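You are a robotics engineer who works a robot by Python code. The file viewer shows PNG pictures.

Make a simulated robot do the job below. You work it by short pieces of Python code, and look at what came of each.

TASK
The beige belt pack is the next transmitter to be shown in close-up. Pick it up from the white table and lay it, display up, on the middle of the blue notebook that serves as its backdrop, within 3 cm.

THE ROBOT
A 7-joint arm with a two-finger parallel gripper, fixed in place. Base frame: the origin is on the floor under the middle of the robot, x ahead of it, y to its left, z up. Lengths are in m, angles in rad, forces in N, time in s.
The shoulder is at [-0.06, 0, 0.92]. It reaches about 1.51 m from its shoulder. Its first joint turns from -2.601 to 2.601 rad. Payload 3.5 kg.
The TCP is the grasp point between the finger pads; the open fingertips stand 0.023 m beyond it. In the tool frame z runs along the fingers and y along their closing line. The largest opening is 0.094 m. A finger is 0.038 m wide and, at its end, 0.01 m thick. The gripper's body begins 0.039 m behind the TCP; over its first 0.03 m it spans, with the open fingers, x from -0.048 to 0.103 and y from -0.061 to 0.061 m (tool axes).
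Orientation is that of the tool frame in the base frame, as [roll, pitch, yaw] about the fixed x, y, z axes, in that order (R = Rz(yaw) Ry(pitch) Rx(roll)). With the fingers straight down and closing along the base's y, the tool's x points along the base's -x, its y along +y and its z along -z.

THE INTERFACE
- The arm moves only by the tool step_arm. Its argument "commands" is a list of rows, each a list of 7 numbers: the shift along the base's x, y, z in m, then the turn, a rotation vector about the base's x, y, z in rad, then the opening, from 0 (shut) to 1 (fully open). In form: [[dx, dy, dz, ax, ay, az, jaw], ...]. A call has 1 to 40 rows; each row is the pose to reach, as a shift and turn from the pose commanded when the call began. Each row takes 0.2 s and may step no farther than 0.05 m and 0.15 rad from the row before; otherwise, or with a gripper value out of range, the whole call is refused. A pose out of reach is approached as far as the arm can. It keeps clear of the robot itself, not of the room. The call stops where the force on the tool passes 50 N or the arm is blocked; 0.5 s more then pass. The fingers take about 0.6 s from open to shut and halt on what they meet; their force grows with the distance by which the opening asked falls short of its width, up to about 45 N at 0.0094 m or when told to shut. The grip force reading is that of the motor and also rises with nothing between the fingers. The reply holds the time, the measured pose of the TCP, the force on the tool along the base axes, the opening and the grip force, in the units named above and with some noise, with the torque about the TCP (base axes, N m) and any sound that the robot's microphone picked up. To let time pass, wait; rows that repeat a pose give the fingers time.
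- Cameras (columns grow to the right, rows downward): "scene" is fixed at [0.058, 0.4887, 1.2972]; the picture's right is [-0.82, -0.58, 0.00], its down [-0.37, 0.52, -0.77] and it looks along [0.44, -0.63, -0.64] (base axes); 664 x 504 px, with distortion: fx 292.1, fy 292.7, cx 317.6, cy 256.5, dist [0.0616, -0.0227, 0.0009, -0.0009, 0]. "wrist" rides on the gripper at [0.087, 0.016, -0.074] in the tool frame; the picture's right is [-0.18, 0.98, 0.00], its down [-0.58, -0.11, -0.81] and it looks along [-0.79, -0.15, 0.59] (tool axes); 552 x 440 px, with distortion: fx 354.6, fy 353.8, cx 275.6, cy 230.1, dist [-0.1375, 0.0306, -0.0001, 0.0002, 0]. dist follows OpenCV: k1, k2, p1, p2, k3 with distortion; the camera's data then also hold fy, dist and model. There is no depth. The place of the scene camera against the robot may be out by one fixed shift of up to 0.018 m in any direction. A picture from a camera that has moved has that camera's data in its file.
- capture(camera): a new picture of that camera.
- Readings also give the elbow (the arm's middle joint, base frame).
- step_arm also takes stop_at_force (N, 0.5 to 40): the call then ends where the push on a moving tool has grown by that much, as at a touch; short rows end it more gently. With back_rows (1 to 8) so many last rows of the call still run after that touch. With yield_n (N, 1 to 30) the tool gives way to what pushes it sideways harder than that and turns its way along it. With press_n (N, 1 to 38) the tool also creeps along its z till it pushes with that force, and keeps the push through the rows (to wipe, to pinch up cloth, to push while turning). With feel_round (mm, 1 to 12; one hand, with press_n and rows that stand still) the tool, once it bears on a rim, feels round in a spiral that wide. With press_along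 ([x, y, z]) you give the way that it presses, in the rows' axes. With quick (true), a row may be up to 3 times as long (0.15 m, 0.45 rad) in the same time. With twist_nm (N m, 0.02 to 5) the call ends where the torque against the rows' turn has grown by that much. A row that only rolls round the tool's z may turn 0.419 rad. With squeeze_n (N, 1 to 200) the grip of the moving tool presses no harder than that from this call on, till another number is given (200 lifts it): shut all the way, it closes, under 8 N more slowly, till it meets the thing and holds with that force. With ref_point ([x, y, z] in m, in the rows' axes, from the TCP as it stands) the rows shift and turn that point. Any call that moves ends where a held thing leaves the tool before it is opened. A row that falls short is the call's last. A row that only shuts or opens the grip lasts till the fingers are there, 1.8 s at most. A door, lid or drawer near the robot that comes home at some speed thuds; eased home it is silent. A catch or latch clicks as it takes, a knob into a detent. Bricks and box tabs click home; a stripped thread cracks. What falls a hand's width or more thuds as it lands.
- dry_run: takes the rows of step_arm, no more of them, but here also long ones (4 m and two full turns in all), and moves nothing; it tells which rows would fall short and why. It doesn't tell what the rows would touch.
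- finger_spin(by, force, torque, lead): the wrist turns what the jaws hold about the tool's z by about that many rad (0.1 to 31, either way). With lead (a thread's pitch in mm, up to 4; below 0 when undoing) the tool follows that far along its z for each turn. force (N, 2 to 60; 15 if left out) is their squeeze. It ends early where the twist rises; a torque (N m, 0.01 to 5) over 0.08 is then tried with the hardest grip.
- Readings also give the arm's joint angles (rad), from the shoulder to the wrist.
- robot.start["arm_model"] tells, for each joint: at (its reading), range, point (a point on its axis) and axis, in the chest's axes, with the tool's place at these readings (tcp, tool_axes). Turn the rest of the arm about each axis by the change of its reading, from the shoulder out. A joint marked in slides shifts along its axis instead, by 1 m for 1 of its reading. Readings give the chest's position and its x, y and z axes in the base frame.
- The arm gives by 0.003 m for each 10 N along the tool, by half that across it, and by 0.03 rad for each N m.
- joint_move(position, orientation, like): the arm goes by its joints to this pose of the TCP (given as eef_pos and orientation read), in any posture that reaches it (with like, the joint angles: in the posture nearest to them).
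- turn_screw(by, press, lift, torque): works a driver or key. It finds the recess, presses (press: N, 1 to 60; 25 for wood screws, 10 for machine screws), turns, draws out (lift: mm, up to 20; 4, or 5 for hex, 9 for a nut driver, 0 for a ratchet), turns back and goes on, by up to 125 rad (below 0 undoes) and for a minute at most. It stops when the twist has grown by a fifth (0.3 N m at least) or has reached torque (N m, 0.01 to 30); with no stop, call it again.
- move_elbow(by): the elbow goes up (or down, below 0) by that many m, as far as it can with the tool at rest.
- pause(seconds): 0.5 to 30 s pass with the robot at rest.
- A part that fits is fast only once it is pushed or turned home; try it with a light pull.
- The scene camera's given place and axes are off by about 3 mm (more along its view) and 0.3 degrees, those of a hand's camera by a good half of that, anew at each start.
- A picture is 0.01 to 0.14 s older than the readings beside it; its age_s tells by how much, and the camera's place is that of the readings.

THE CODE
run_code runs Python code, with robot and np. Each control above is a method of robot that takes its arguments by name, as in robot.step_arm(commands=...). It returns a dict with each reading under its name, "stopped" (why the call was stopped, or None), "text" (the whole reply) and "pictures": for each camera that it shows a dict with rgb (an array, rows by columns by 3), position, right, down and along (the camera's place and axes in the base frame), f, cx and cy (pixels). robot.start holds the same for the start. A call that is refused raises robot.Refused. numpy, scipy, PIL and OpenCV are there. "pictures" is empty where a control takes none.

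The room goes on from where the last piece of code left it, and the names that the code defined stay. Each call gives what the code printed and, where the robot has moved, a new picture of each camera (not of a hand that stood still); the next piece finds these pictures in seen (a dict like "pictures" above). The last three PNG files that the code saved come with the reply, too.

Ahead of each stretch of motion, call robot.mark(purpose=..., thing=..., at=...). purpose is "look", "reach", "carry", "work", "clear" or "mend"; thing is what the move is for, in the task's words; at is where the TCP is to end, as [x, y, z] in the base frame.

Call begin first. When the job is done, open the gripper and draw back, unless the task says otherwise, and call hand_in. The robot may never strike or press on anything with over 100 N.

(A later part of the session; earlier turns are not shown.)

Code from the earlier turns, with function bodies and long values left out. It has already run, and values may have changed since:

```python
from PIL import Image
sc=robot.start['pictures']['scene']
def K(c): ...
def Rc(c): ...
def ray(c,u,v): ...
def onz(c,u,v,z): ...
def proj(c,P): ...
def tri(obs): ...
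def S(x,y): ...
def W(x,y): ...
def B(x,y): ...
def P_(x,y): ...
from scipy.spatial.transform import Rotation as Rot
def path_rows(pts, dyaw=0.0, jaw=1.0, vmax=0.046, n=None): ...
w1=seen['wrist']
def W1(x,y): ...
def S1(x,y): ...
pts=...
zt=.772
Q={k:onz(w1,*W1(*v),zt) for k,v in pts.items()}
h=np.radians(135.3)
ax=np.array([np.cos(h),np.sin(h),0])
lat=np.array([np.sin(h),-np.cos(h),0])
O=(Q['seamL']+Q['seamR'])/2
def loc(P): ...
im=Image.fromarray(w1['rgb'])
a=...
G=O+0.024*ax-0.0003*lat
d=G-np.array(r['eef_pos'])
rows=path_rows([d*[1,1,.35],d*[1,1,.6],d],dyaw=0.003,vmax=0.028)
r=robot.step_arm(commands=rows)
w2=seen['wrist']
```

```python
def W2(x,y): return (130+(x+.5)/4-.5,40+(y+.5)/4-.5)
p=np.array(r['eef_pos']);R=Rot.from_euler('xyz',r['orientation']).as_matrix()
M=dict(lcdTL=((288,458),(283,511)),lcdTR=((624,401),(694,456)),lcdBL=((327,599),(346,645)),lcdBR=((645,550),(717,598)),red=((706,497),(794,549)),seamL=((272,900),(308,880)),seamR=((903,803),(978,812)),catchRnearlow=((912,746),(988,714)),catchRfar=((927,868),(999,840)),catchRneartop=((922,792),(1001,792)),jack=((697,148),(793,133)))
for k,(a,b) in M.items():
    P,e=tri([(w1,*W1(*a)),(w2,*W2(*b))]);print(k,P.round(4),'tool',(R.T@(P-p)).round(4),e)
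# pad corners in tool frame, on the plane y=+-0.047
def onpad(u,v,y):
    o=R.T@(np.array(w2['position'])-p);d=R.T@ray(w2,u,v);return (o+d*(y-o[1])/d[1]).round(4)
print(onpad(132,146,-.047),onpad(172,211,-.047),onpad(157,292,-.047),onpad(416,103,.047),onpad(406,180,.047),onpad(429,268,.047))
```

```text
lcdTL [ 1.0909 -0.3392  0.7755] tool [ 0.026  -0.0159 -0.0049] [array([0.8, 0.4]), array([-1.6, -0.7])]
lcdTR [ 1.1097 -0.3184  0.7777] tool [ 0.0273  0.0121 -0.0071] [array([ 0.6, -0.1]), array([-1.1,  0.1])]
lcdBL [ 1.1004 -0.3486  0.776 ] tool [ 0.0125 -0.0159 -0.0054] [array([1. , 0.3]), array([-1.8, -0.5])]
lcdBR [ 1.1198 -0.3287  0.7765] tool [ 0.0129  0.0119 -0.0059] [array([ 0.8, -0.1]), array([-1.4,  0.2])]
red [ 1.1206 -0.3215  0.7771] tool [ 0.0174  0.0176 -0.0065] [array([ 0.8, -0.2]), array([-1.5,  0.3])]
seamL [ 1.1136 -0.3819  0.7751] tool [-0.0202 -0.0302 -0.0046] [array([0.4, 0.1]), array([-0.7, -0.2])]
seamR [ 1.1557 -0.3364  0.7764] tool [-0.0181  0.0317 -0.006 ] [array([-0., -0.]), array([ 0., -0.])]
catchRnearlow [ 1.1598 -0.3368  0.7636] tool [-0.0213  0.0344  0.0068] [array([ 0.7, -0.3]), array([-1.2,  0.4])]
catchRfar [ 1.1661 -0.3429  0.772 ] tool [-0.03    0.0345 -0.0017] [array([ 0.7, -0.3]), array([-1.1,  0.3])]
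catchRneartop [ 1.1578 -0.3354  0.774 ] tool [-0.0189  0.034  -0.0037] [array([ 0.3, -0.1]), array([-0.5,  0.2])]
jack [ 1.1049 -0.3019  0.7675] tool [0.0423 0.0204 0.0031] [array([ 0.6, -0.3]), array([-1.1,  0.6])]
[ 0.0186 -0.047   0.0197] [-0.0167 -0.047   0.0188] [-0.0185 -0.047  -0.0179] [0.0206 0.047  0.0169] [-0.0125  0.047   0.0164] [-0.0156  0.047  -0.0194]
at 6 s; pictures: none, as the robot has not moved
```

```python
d=0.006*ax+0.0005*lat
robot.mark(purpose="reach",thing="beige belt pack",at=list(map(float,p+d)))
dl=list(map(float,d))
r=robot.step_arm(commands=[dl+[0,0,0,0.88],dl+[0,0,0,0.78],dl+[0,0,0,0.0]],squeeze_n=20); print(r['text'])
```

```text
clock: 8.2
eef_pos: [1.1153, -0.3408, 0.7702]
orientation: [-3.139, 0.002, 2.359]
ft_force: [0.7, -0.5, 0.4]
mean force: [0.23, 0.05, 0.46]
torque: [-0.05, 0.01, -0.01]
gripper_width: 0.0649
grasp_force: 17.7
joint angles: [0.283, 1.59, 0.33, 0.354, -0.002, -1.59, 0.499]
elbow: [1.0204, -0.3119, 0.9406]
joints allow a turn about the tool's z of: [2.443, -3.491]
chest position: [-0.0598, -0.0002, 0.9193]
chest axes: [[1.0, 0.0, 0.0], [0.0, 1.0, 0.0004], [0.0, -0.0004, 1.0]]
at 8 s; pictures: scene, wrist
```

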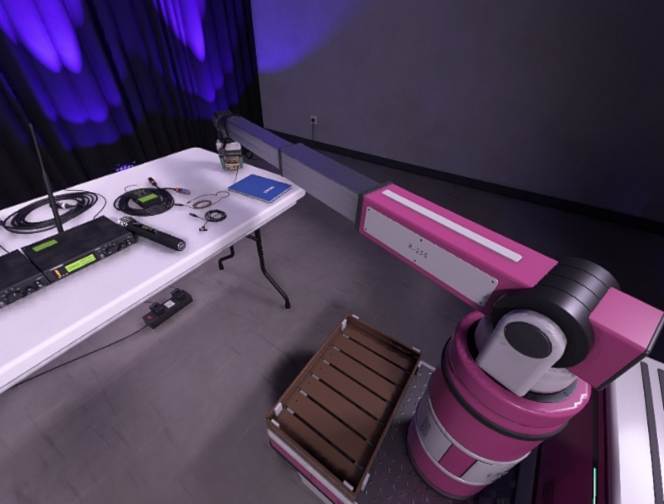

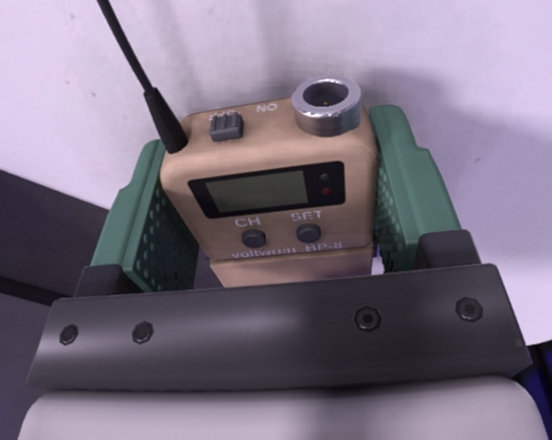

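```python
w3=seen['wrist']
p=np.array(r['eef_pos'])
T=np.array([0.870,-0.257,0.797])
d=T-p
rows=path_rows([[0,0,.095],d+[0,0,.085],d],jaw=0.0,vmax=0.04)
print(len(rows),np.array(rows)[:,:3].round(3))
robot.mark(purpose="carry",thing="beige belt pack",at=[0.870,-0.257,0.782])
r=robot.step_arm(commands=rows); print(r['text'])
```

```text
11 [[-0.001  0.     0.012]
 [-0.011  0.004  0.033]
 [-0.037  0.013  0.055]
 [-0.068  0.023  0.07 ]
 [-0.101  0.034  0.078]
 [-0.134  0.046  0.082]
 [-0.168  0.057  0.081]
 [-0.201  0.069  0.074]
 [-0.231  0.079  0.058]
 [-0.244  0.083  0.039]
 [-0.245  0.084  0.027]]
clock: 9.9
eef_pos: [1.0168, -0.3077, 0.8496]
orientation: [3.14, 0.007, 2.361]
ft_force: [-0.1, -0.4, -0.2]
torque: [-0.01, -0.04, 0.0]
gripper_width: 0.0485
grasp_force: 0.0
joint angles: [0.278, 1.662, 0.281, 0.304, -0.002, -1.655, 0.504]
elbow: [0.9198, -0.2813, 1.012]
joints allow a turn about the tool's z of: [2.443, -3.491]
chest position: [-0.0598, -0.0002, 0.9193]
chest axes: [[1.0, 0.0, 0.0], [0.0, 1.0, 0.0003], [0.0, -0.0003, 1.0]]
stopped in row 7: the held thing left the tool; the commanded pose is now the measured one
at 10 s; pictures: scene, wrist
```

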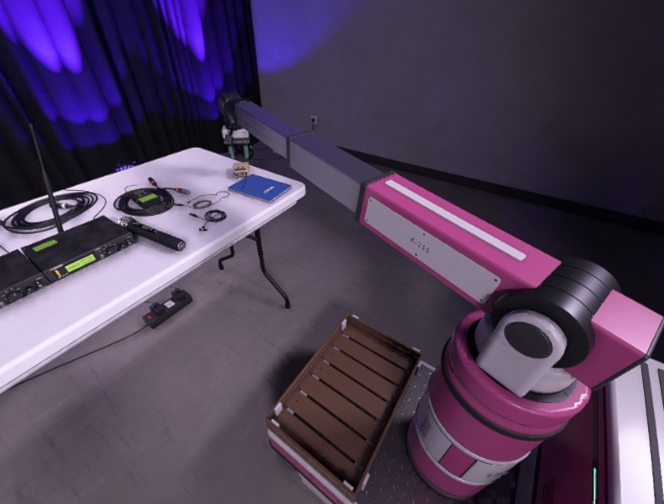

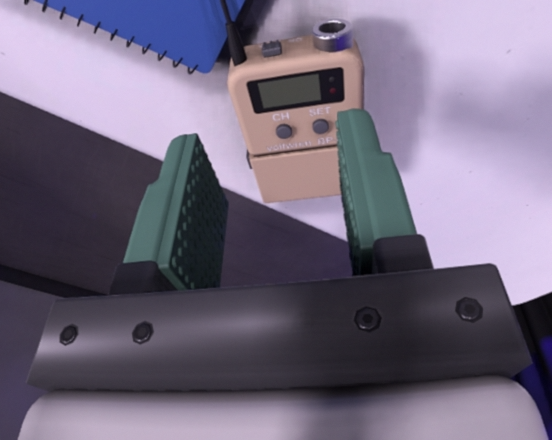

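```python
w4=seen['wrist']; s4=seen['scene']
print({a:b for a,b in w4.items() if a!='rgb'})
Image.fromarray(w4['rgb']).crop((200,0,380,210)).resize((1080,1260),Image.BICUBIC).save('a.png')
Image.fromarray(s4['rgb']).crop((190,100,310,210)).resize((1200,1100),Image.BICUBIC).save('b.png')
Image.fromarray(w3['rgb']).crop((130,40,430,300)).resize((1200,1040),Image.BICUBIC).save('c.png')
```

```text
{'position': array([ 0.9664, -0.2343,  0.9241]), 'right': array([0.8238, 0.5669, 0.0023]), 'down': array([ 0.3312, -0.4847,  0.8095]), 'along': array([ 0.46  , -0.6661, -0.5871]), 'f': 354.6, 'cx': 275.6, 'cy': 230.1, 'fy': 353.8, 'dist': array([-1.375e-01,  3.060e-02, -1.000e-04,  2.000e-04,  0.000e+00]), 'model': 'radial', 'age_s': 0.043}
at 10 s; pictures: a.png, b.png, c.png
```

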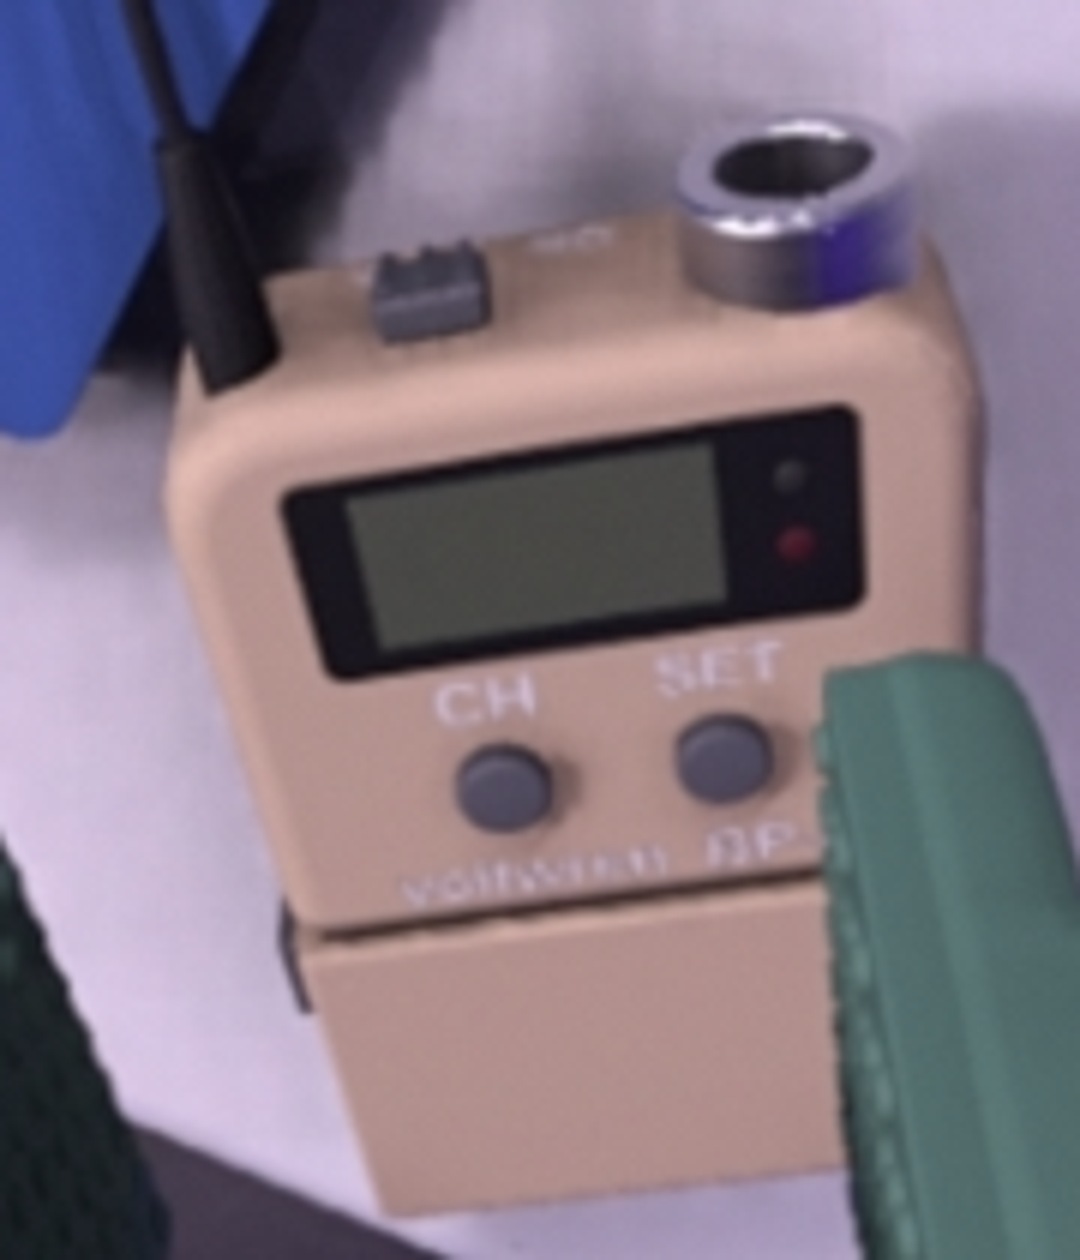

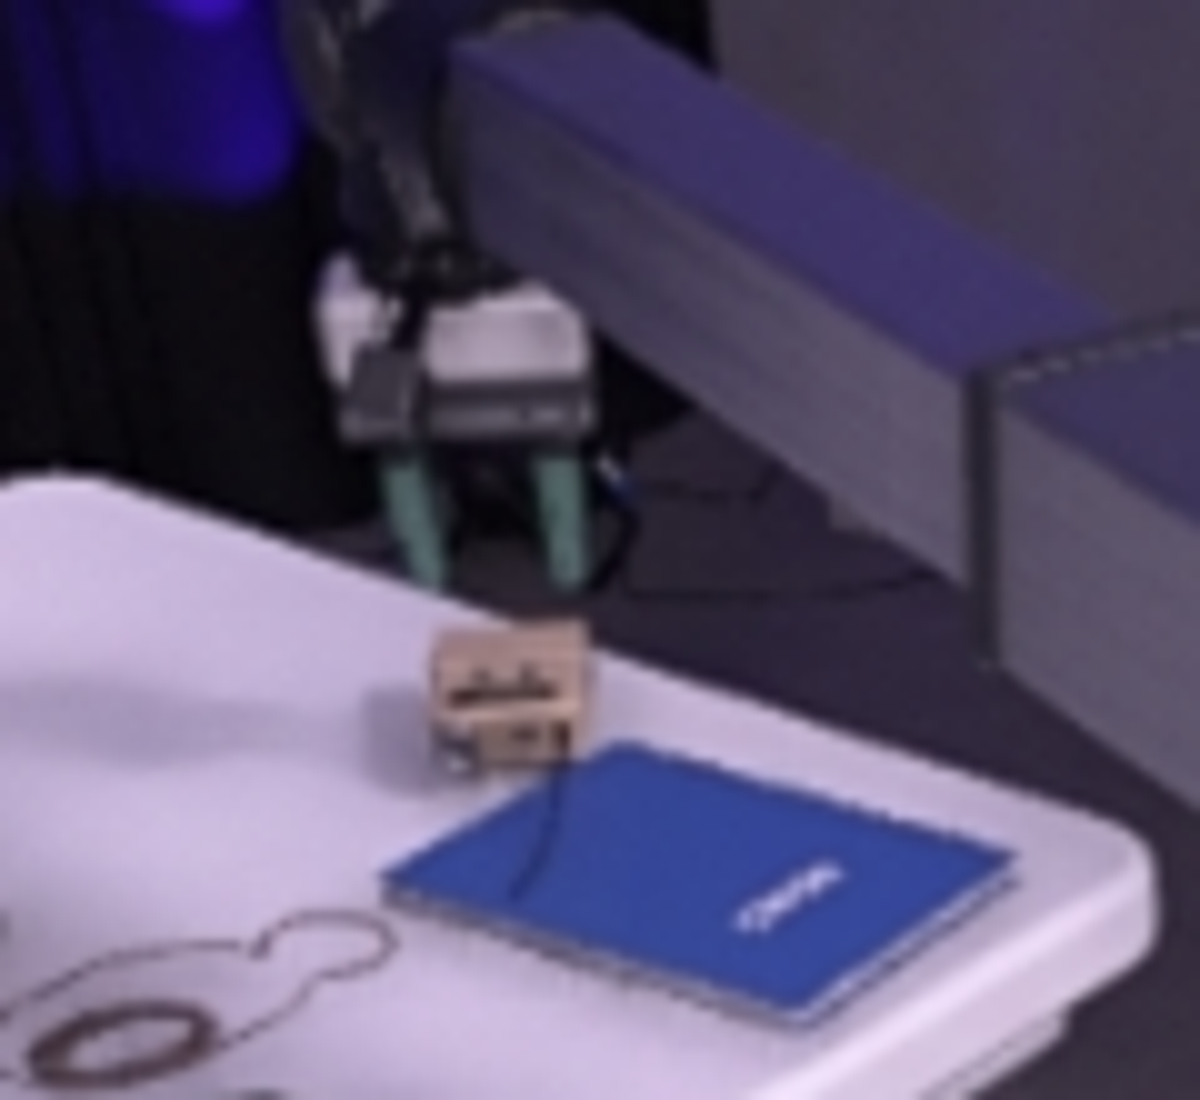

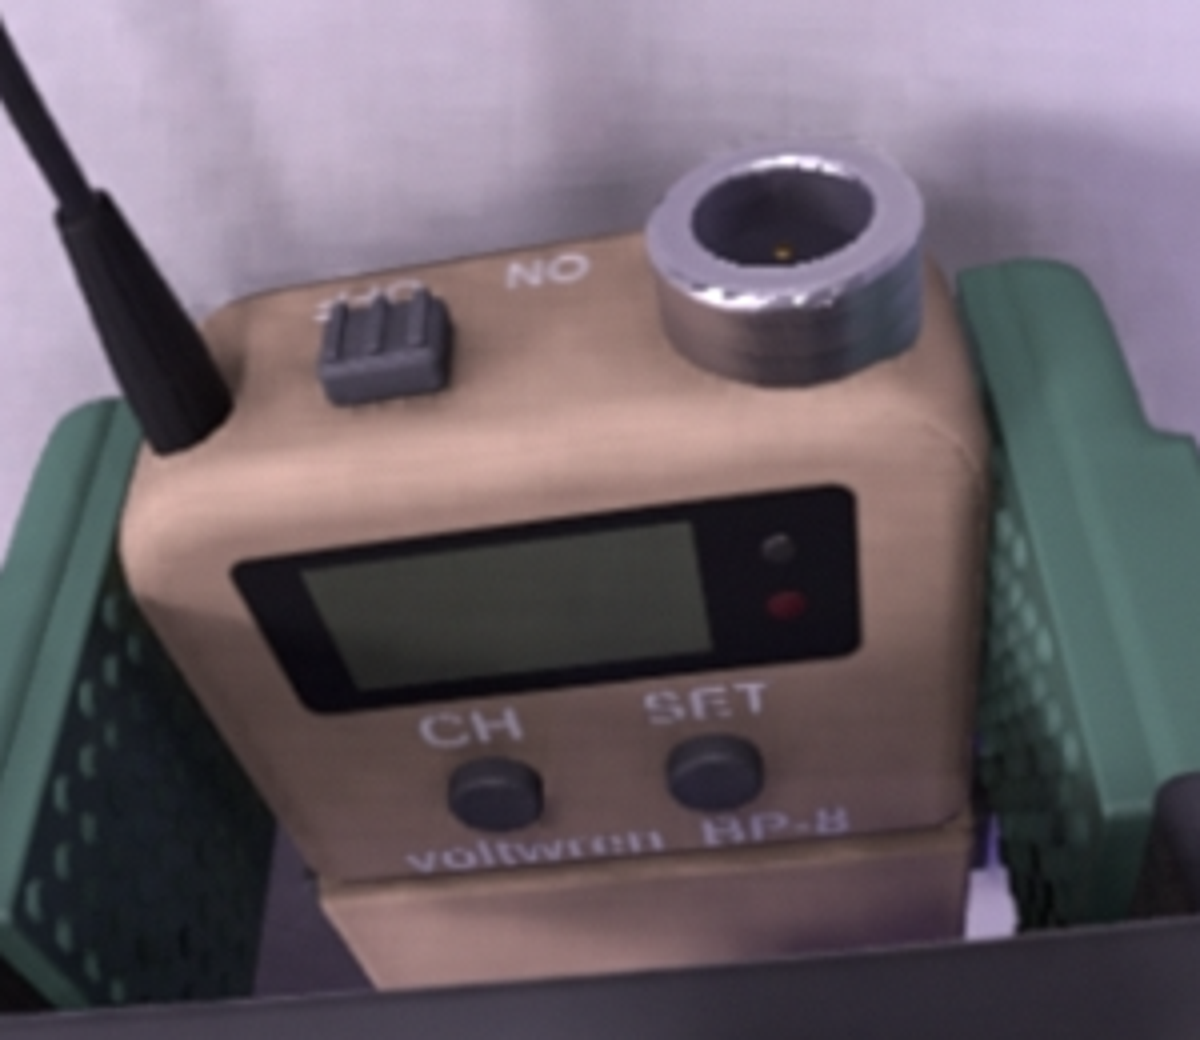

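```python
def W4(x,y): return (200+(x+.5)/6-.5,(y+.5)/6-.5)
# pack model from the first view (z .775), then PnP-like fit in the new view
zt=.775
f1=dict(lcdTL=(288,458),lcdTR=(624,401),lcdBL=(327,599),lcdBR=(645,550),red=(706,497),seamL=(272,900),farL=(352,1160),farR=(917,1088),seamR=(903,803),CH=(445,733),SET=(651,705))
f4=dict(lcdTL=(346,498),lcdTR=(712,443),lcdBL=(381,651),lcdBR=(726,598),red=(796,545),seamL=(305,958),farL=(385,1220),CH=(503,791),SET=(724,762))
Q1={k:onz(w1,*W1(*v),zt) for k,v in f1.items()}
O1=(Q1['seamL']+Q1['seamR'])/2
L1={k:np.array([(v-O1)@ax,(v-O1)@lat]) for k,v in Q1.items()}
print({k:v.round(4).tolist() for k,v in L1.items()},O1)
from scipy.optimize import least_squares
def fit(c,F,Wf,x0):
    def res(x):
        a=np.array([np.cos(x[3]),np.sin(x[3]),0]);l=np.array([np.sin(x[3]),-np.cos(x[3]),0])
        return np.concatenate([proj(c,x[:3]+L1[k][0]*a+L1[k][1]*l)[0]-Wf(*v) for k,v in F.items()])
    s=least_squares(res,x0);return s.x,np.abs(s.fun).max()
x4,e=fit(w4,f4,W4,[1.04,-.33,.775,h]);print(x4,np.degrees(x4[3]),e)
O4=x4[:3];ax4=np.array([np.cos(x4[3]),np.sin(x4[3]),0]);lat4=np.array([np.sin(x4[3]),-np.cos(x4[3]),0])
def loc4(P): return np.array([(P-O4)@ax4,(P-O4)@lat4,P[2]]).round(4)
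print('nb corner',tri([(w4,208,74),(s4,*S1(620,738))]))
for z in (.748,.752,.756):
    print(z,[(onz(w4,u,v,z).round(3),loc4(onz(w4,u,v,z))) for u,v in [(207,72),(190,68),(100,29),(243,2)]])
print('scene check',proj(s4,O4+L1['farL'][0]*ax4+L1['farL'][1]*lat4),S1(588,620))
Image.fromarray(w4['rgb']).crop((0,0,300,130)).resize((1500,650),Image.BICUBIC).save('a.png')
```

```text
{'lcdTL': [0.0457, -0.0169], 'lcdTR': [0.0456, 0.0111], 'lcdBL': [0.0319, -0.0171], 'lcdBR': [0.0316, 0.0108], 'red': [0.0357, 0.0166], 'seamL': [-0.0004, -0.0312], 'farL': [-0.0391, -0.0327], 'farR': [-0.0389, 0.0308], 'seamR': [0.0004, 0.0312], 'CH': [0.016, -0.01], 'SET': [0.0156, 0.0091]} [ 1.13495137 -0.35960581  0.775     ]
[ 1.05472714 -0.33244393  0.77559078  2.36001393] 135.21883754464713 0.7176492174997691
nb corner (array([ 0.99196804, -0.33314786,  0.75555131]), [array([-1.1,  0.8]), array([-0.2,  0.1])])
0.748 [(array([ 0.992, -0.336,  0.748]), array([ 0.0417, -0.0464,  0.748 ])), (array([ 0.984, -0.339,  0.748]), array([ 0.0459, -0.0546,  0.748 ])), (array([ 0.936, -0.343,  0.748]), array([ 0.0767, -0.0911,  0.748 ])), (array([ 0.99 , -0.294,  0.748]), array([ 0.0728, -0.0186,  0.748 ]))]
0.752 [(array([ 0.992, -0.334,  0.752]), array([ 0.0437, -0.0452,  0.752 ])), (array([ 0.983, -0.336,  0.752]), array([ 0.0478, -0.0531,  0.752 ])), (array([ 0.937, -0.341,  0.752]), array([ 0.0779, -0.0889,  0.752 ])), (array([ 0.989, -0.293,  0.752]), array([ 0.0741, -0.018 ,  0.752 ]))]
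0.756 [(array([ 0.991, -0.331,  0.756]), array([ 0.0458, -0.044 ,  0.756 ])), (array([ 0.983, -0.334,  0.756]), array([ 0.0498, -0.0517,  0.756 ])), (array([ 0.937, -0.338,  0.756]), array([ 0.0792, -0.0866,  0.756 ])), (array([ 0.989, -0.292,  0.756]), array([ 0.0755, -0.0174,  0.756 ]))]
scene check [[247.89732984 161.51741124]] (248.35, 161.55)
at 10 s; pictures: a.png
```

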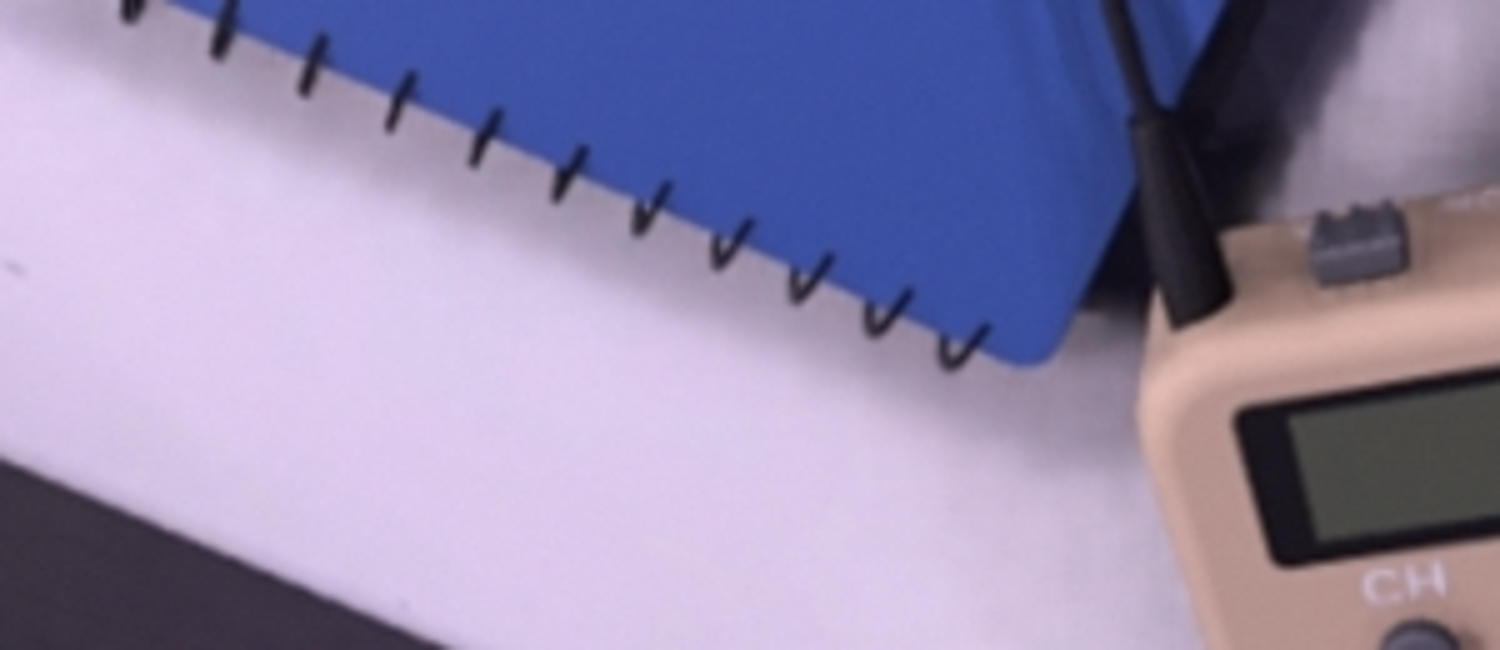

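```python
G=O4+0.020*ax4; G[2]=0.7715
p=np.array(r['eef_pos']); d=G-p
rows=path_rows([d*[1,1,.05],d*[1,1,.4],d],jaw=0.92,n=7)
print(np.array(rows)[:,:3].round(4))
robot.mark(purpose="mend",thing="beige belt pack",at=list(map(float,G)))
r=robot.step_arm(commands=rows); print(G); print(r['text']); print(loc4(np.array(r['eef_pos'])))
```

```text
[[ 0.0053 -0.0024 -0.0014]
 [ 0.0143 -0.0064 -0.008 ]
 [ 0.021  -0.0094 -0.0242]
 [ 0.0231 -0.0104 -0.0421]
 [ 0.0237 -0.0106 -0.0601]
 [ 0.0237 -0.0107 -0.0721]
 [ 0.0237 -0.0107 -0.0781]]
[ 1.04053109 -0.31835591  0.7715    ]
clock: 12.3
eef_pos: [1.0398, -0.3176, 0.7747]
orientation: [-3.139, 0.004, 2.357]
ft_force: [0.2, 3.1, 12.6]
torque: [-0.25, 0.6, -0.07]
gripper_width: 0.086
grasp_force: 0.1
joint angles: [0.281, 1.595, 0.291, 0.314, -0.003, -1.593, 0.503]
elbow: [0.9441, -0.2876, 0.944]
joints allow a turn about the tool's z of: [2.443, -3.491]
chest position: [-0.0611, 0.0, 0.9181]
chest axes: [[1.0, 0.0001, 0.0003], [-0.0001, 1.0, 0.0], [-0.0003, 0.0, 1.0]]
[0.0211 0.     0.7747]
at 12 s; pictures: scene, wrist
```

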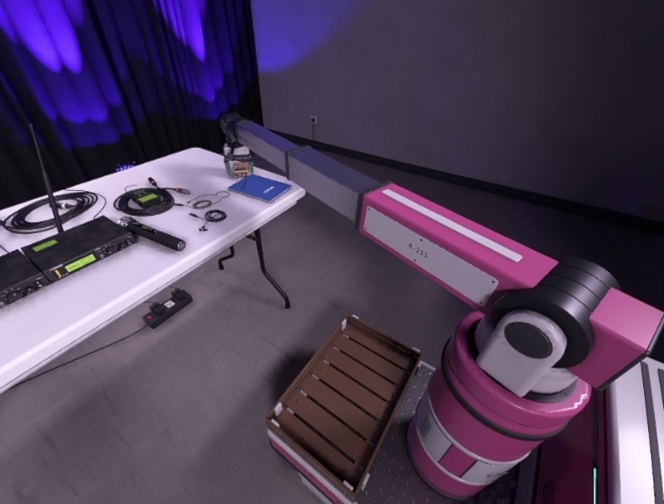

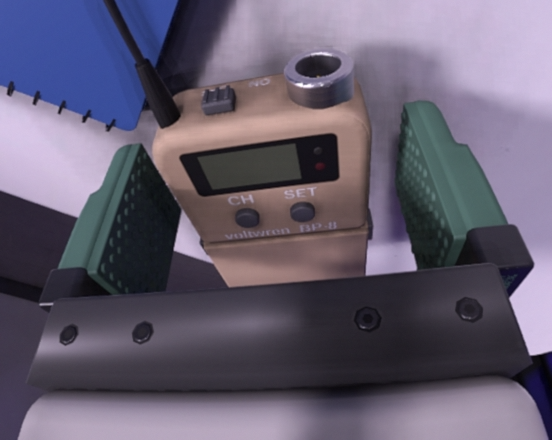

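```python
w5=seen['wrist']
Image.fromarray(w5['rgb']).crop((90,40,390,300)).resize((1200,1040),Image.BICUBIC).save('a.png')
Image.fromarray(seen['scene']['rgb']).crop((190,100,310,210)).resize((1200,1100),Image.BICUBIC).save('b.png')
```

```text
at 12 s; pictures: a.png, b.png
```

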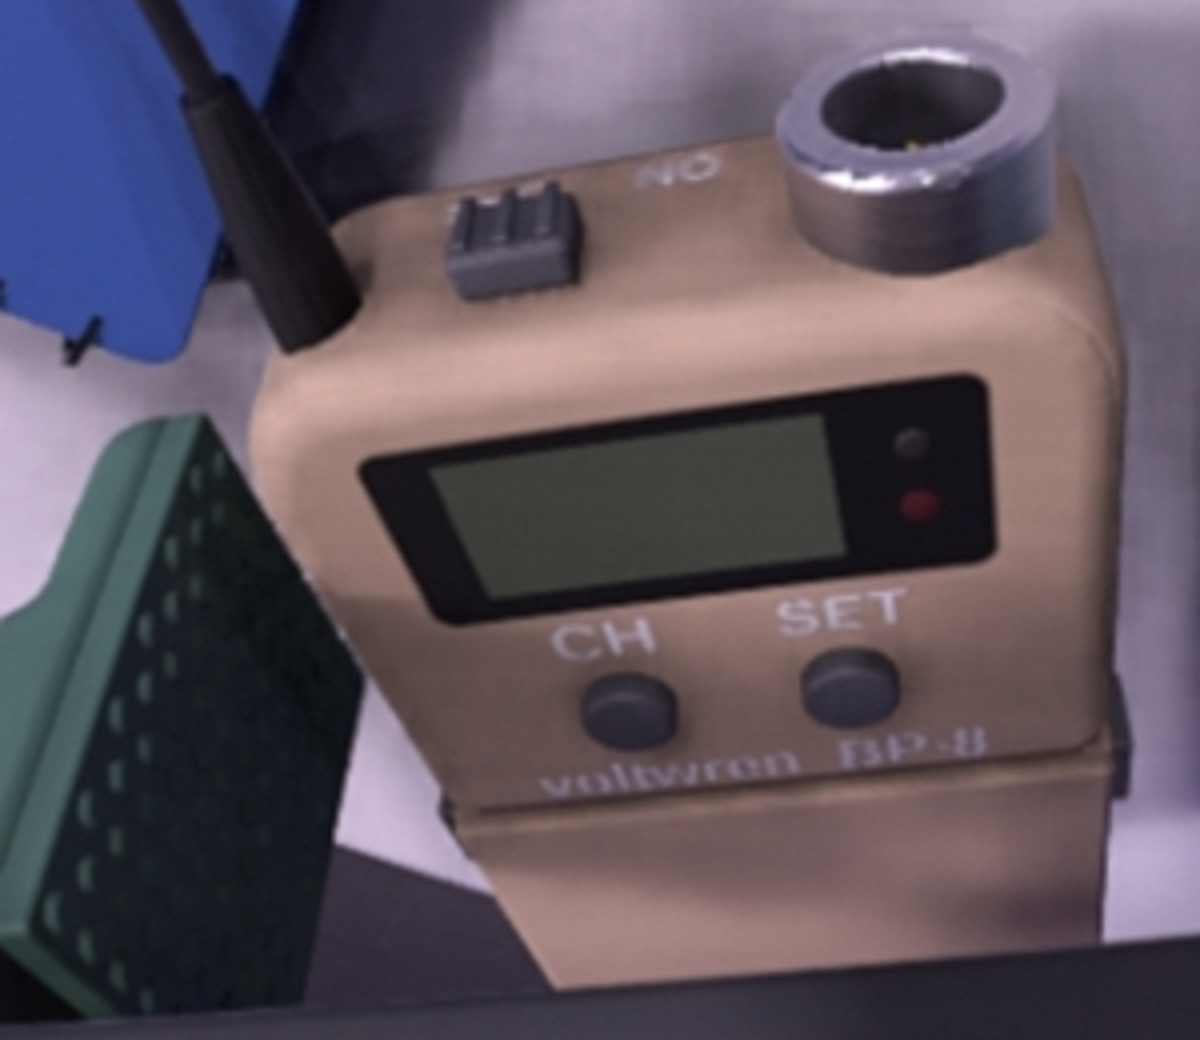

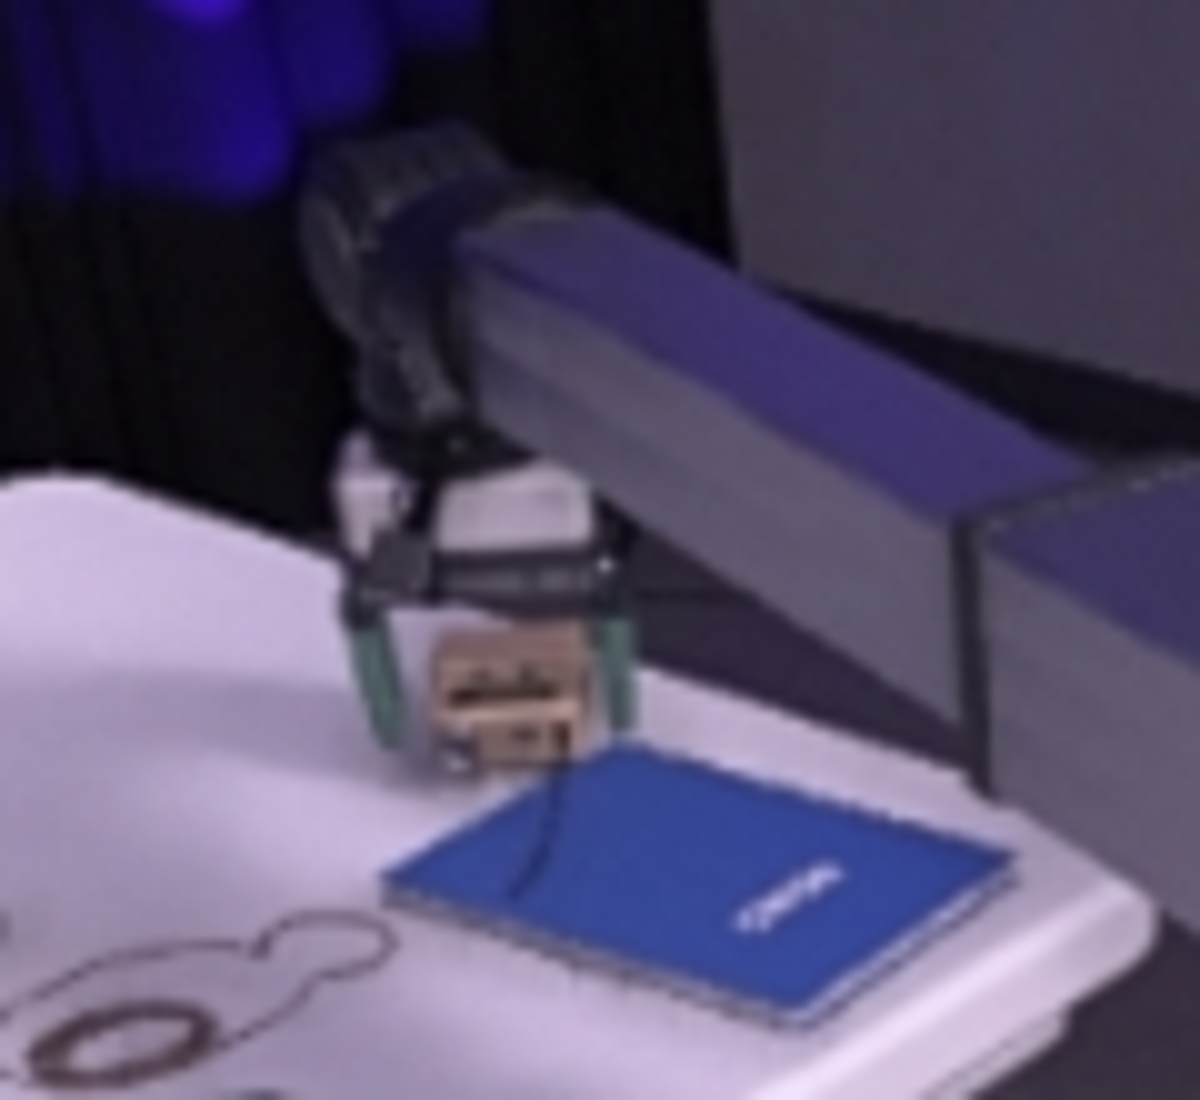

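```python
def W5(x,y): return (90+(x+.5)/4-.5,40+(y+.5)/4-.5)
f5=dict(lcdTL=(429,470),lcdTR=(821,413),lcdBL=(490,599),lcdBR=(847,554),red=(920,505),seamL=(461,838),seamR=(1108,768),CH=(628,715),SET=(850,692))
x5,e=fit(w5,f5,W5,x4);print(x5,np.degrees(x5[3]),e)
p=np.array(r['eef_pos']);R=Rot.from_euler('xyz',r['orientation']).as_matrix()
st=R.T@(x5[:3]-p);print('seam in tool',st)
f2=dict(lcdTL=(283,511),lcdTR=(694,456),lcdBL=(346,645),lcdBR=(717,598),red=(794,549),seamL=(308,880),seamR=(978,812),CH=(487,762),SET=(716,738))
x2,e=fit(w2,f2,W2,[1.13,-.36,.775,h]);print(x2,e)
```

```text
[ 1.05451561 -0.33360371  0.77398957  2.35677215] 135.0330974020192 0.7373217486516523
seam in tool [-0.02171808 -0.00092625  0.00079972]
[ 1.13584954 -0.35981339  0.77512326  2.35634634] 1.110144104343334
at 12 s; pictures: none, as the robot has not moved
```

```python
s=0.0015*ax4-0.0007*lat4
sx,sy=float(s[0]),float(s[1])
robot.mark(purpose="mend",thing="beige belt pack",at=[float(p[0]+sx),float(p[1]+sy),0.771])
r=robot.step_arm(commands=[[0,0,.006,0,0,0,.92],[sx,sy,.006,0,0,0,.92],[sx,sy,.006,0,0,0,.76],[sx,sy,.003,0,0,0,.76],[sx,sy,-.0005,0,0,0,.76]]); print(r['text'])
if abs(r['ft_force'][2])<3:
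    r=robot.step_arm(commands=[[0,0,0,0,0,0,0.]],squeeze_n=40); print(r['text'])
```

```text
clock: 14.7
eef_pos: [1.0389, -0.3182, 0.7711]
orientation: [3.139, 0.006, 2.359]
ft_force: [-0.9, 0.0, -0.8]
torque: [0.01, -0.01, -0.01]
gripper_width: 0.0716
grasp_force: 0.0
joint angles: [0.281, 1.592, 0.291, 0.312, 0.0, -1.587, 0.501]
elbow: [0.9423, -0.2882, 0.9422]
joints allow a turn about the tool's z of: [2.443, -3.491]
chest position: [-0.0608, -0.0003, 0.9181]
chest axes: [[1.0, 0.0, 0.0], [0.0, 1.0, 0.0003], [0.0, -0.0003, 1.0]]
clock: 15.4
eef_pos: [1.0385, -0.3182, 0.771]
orientation: [3.137, 0.006, 2.359]
ft_force: [0.3, -0.6, -0.4]
mean force: [0.1, 0.02, 0.13]
torque: [-0.01, -0.01, -0.01]
gripper_width: 0.0644
grasp_force: 39.7
joint angles: [0.281, 1.592, 0.291, 0.312, 0.0, -1.585, 0.501]
elbow: [0.942, -0.2903, 0.9415]
joints allow a turn about the tool's z of: [2.443, -3.491]
chest position: [-0.0608, -0.0003, 0.9181]
chest axes: [[1.0, 0.0, 0.0], [0.0, 1.0, 0.0004], [0.0, -0.0004, 1.0]]
at 15 s; pictures: scene, wrist
```

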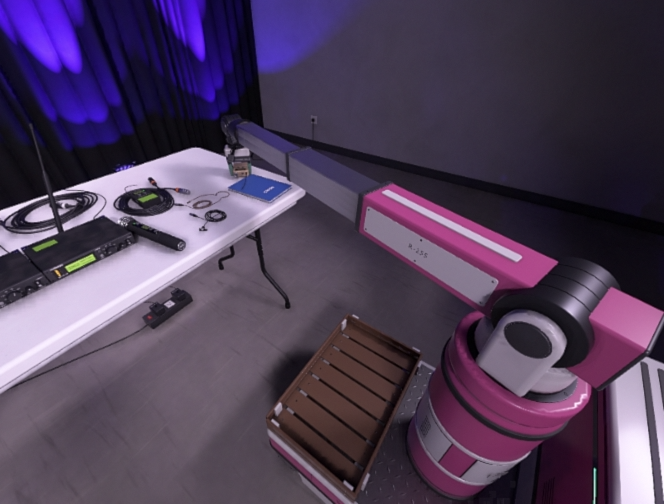

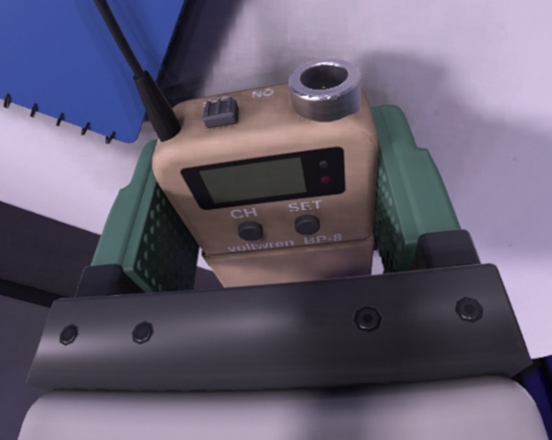

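```python
w6=seen['wrist']
p=np.array(r['eef_pos'])
T=np.array([0.871,-0.2595,0.794])
d=T-p
rows=path_rows([[0,0,.068],d*[.3,.3,0]+[0,0,.05],d+[0,0,.035],d],jaw=0.0,vmax=0.027)
print(len(rows),np.array(rows)[:,:3].round(3))
robot.mark(purpose="carry",thing="beige belt pack",at=[0.871,-0.2595,0.783])
r=robot.step_arm(commands=rows); print(r['text'])
```

```text
11 [[-0.     0.     0.008]
 [-0.004  0.001  0.024]
 [-0.018  0.006  0.042]
 [-0.04   0.014  0.049]
 [-0.063  0.022  0.051]
 [-0.085  0.03   0.051]
 [-0.108  0.038  0.05 ]
 [-0.131  0.046  0.046]
 [-0.153  0.054  0.04 ]
 [-0.165  0.058  0.031]
 [-0.167  0.059  0.023]]
clock: 18.1
eef_pos: [0.8721, -0.2598, 0.7934]
orientation: [3.137, 0.004, 2.359]
ft_force: [0.3, -0.2, -1.9]
torque: [0.01, 0.01, 0.04]
gripper_width: 0.0644
grasp_force: 39.4
joint angles: [0.271, 1.62, 0.204, 0.223, 0.0, -1.614, 0.511]
elbow: [0.7761, -0.2327, 0.9603]
joints allow a turn about the tool's z of: [2.443, -3.491]
chest position: [-0.0609, -0.0002, 0.9181]
chest axes: [[1.0, 0.0, 0.0001], [0.0, 1.0, 0.0003], [-0.0001, -0.0003, 1.0]]
at 18 s; pictures: scene, wrist
```

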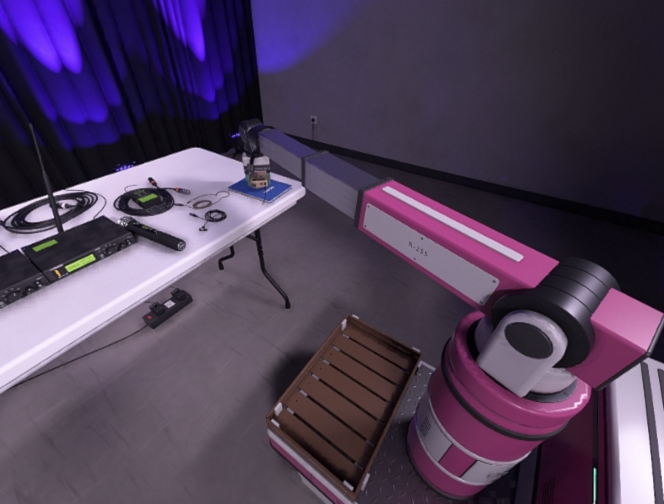

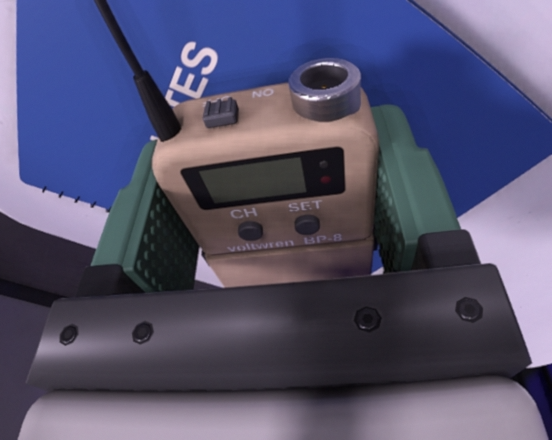

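```python
w7=seen['wrist']
p=np.array(r['eef_pos']);R=Rot.from_euler('xyz',r['orientation']).as_matrix()
for z in (.750,.753):
    a=onz(w7,20,181,z);b=onz(w7,556,150,z)
    print(z,a.round(4),b.round(4),np.linalg.norm(a-b).round(4),((a+b)/2).round(4))
print('pack centre',(p+R@np.array([-0.015,0,0])).round(4))
```

```text
0.75 [ 0.7836 -0.3566  0.75  ] [ 0.9865 -0.1926  0.75  ] 0.2609 [ 0.8851 -0.2746  0.75  ]
0.753 [ 0.7846 -0.3523  0.753 ] [ 0.9824 -0.1924  0.753 ] 0.2543 [ 0.8835 -0.2724  0.753 ]
pack centre [ 0.8827 -0.2704  0.7935]
at 18 s; pictures: none, as the robot has not moved
```

```python
robot.mark(purpose="carry",thing="beige belt pack",at=[0.872,-0.261,0.782])
rows=[[0.0005,-0.001,z,0,0,0,0.] for z in (-.004,-.008,-.0105,-.013,-.0155,-.018)]
r=robot.step_arm(commands=rows,stop_at_force=3); print(r['text'])
```

```text
clock: 19.7
eef_pos: [0.8716, -0.2599, 0.7837]
orientation: [3.137, 0.006, 2.359]
ft_force: [-0.6, -0.2, 0.0]
torque: [0.01, -0.02, -0.01]
gripper_width: 0.0644
grasp_force: 39.3
joint angles: [0.272, 1.609, 0.204, 0.223, 0.0, -1.602, 0.51]
elbow: [0.7759, -0.2353, 0.9532]
joints allow a turn about the tool's z of: [2.443, -3.491]
chest position: [-0.0609, -0.0002, 0.9181]
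chest axes: [[1.0, 0.0, 0.0001], [0.0, 1.0, 0.0002], [-0.0001, -0.0002, 1.0]]
stopped in row 5: the force on the tool changed by as much as was asked; the commanded pose now lies on the row's line, as far along as the tool got
at 20 s; pictures: scene, wrist
```

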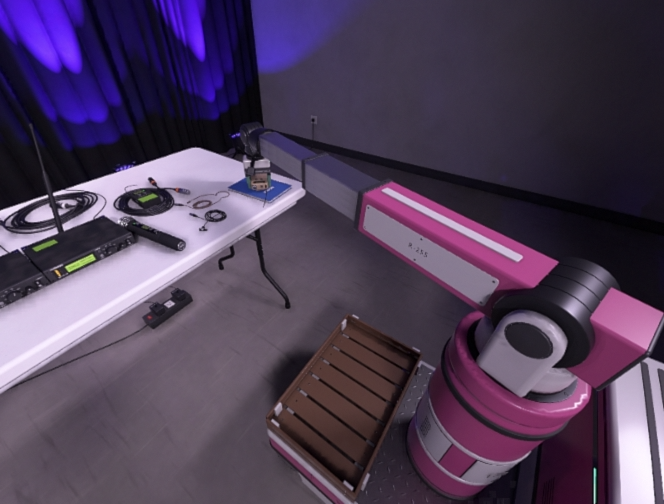

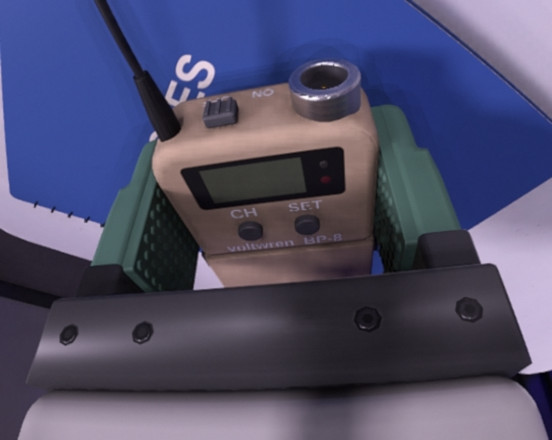

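```python
p=np.array(r['eef_pos'])
d=np.array([-0.045,0.04,0.14])
robot.mark(purpose="clear",thing="beige belt pack",at=list(map(float,p+d)))
rows=[[0,0,0,0,0,0,1.]]+path_rows([[0,0,.07],[0,0,.11],d],jaw=1.,vmax=.04)
r=robot.step_arm(commands=rows); print(r['text'])
```

```text
clock: 21.9
eef_pos: [0.8283, -0.2197, 0.9228]
orientation: [3.139, 0.008, 2.36]
ft_force: [0.4, -0.5, -0.3]
torque: [0.05, 0.01, 0.02]
gripper_width: 0.0938
grasp_force: 0.1
joint angles: [0.243, 1.761, 0.185, 0.204, 0.0, -1.752, 0.541]
elbow: [0.7314, -0.196, 1.0773]
joints allow a turn about the tool's z of: [2.443, -3.491]
chest position: [-0.0609, -0.0001, 0.9181]
chest axes: [[1.0, -0.0001, 0.0002], [0.0001, 1.0, 0.0002], [-0.0002, -0.0002, 1.0]]
at 22 s; pictures: scene, wrist
```

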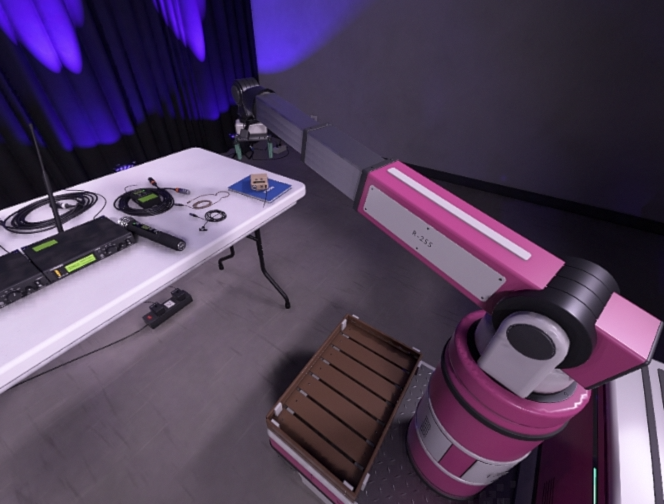

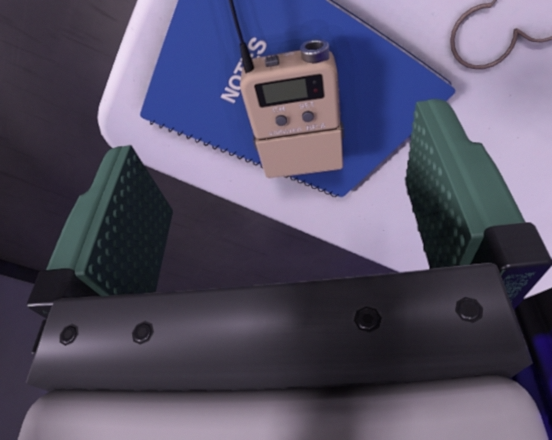

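```python
w8=seen['wrist'];s8=seen['scene']
A=onz(w8,139,116,.753);Bc=onz(w8,457,90,.753);C=onz(w8,345,196,.753)
nbc=(A+Bc)/2
pk=np.array([onz(w8,u,v,.787) for u,v in [(266,177),(343,169),(335,59),(240,73)]])
print(A,Bc,C,nbc,pk.mean(0),np.linalg.norm((pk.mean(0)-nbc)[:2]))
Image.fromarray(w8['rgb']).crop((200,10,380,200)).resize((1080,1140),Image.BICUBIC).save('a.png')
a=np.vstack([np.array(Image.fromarray(x['rgb']).crop((90,135,320,255)).resize((1150,600),Image.BICUBIC)) for x in (sc,s8)]);Image.fromarray(a).save('b.png')
```

```text
[ 0.78489181 -0.35193795  0.753     ] [ 0.98052876 -0.18631727  0.753     ] [ 0.99443341 -0.33085152  0.753     ] [ 0.88271029 -0.26912761  0.753     ] [ 0.88290837 -0.26885509  0.787     ] 0.0003369057153884454
at 22 s; pictures: a.png, b.png
```

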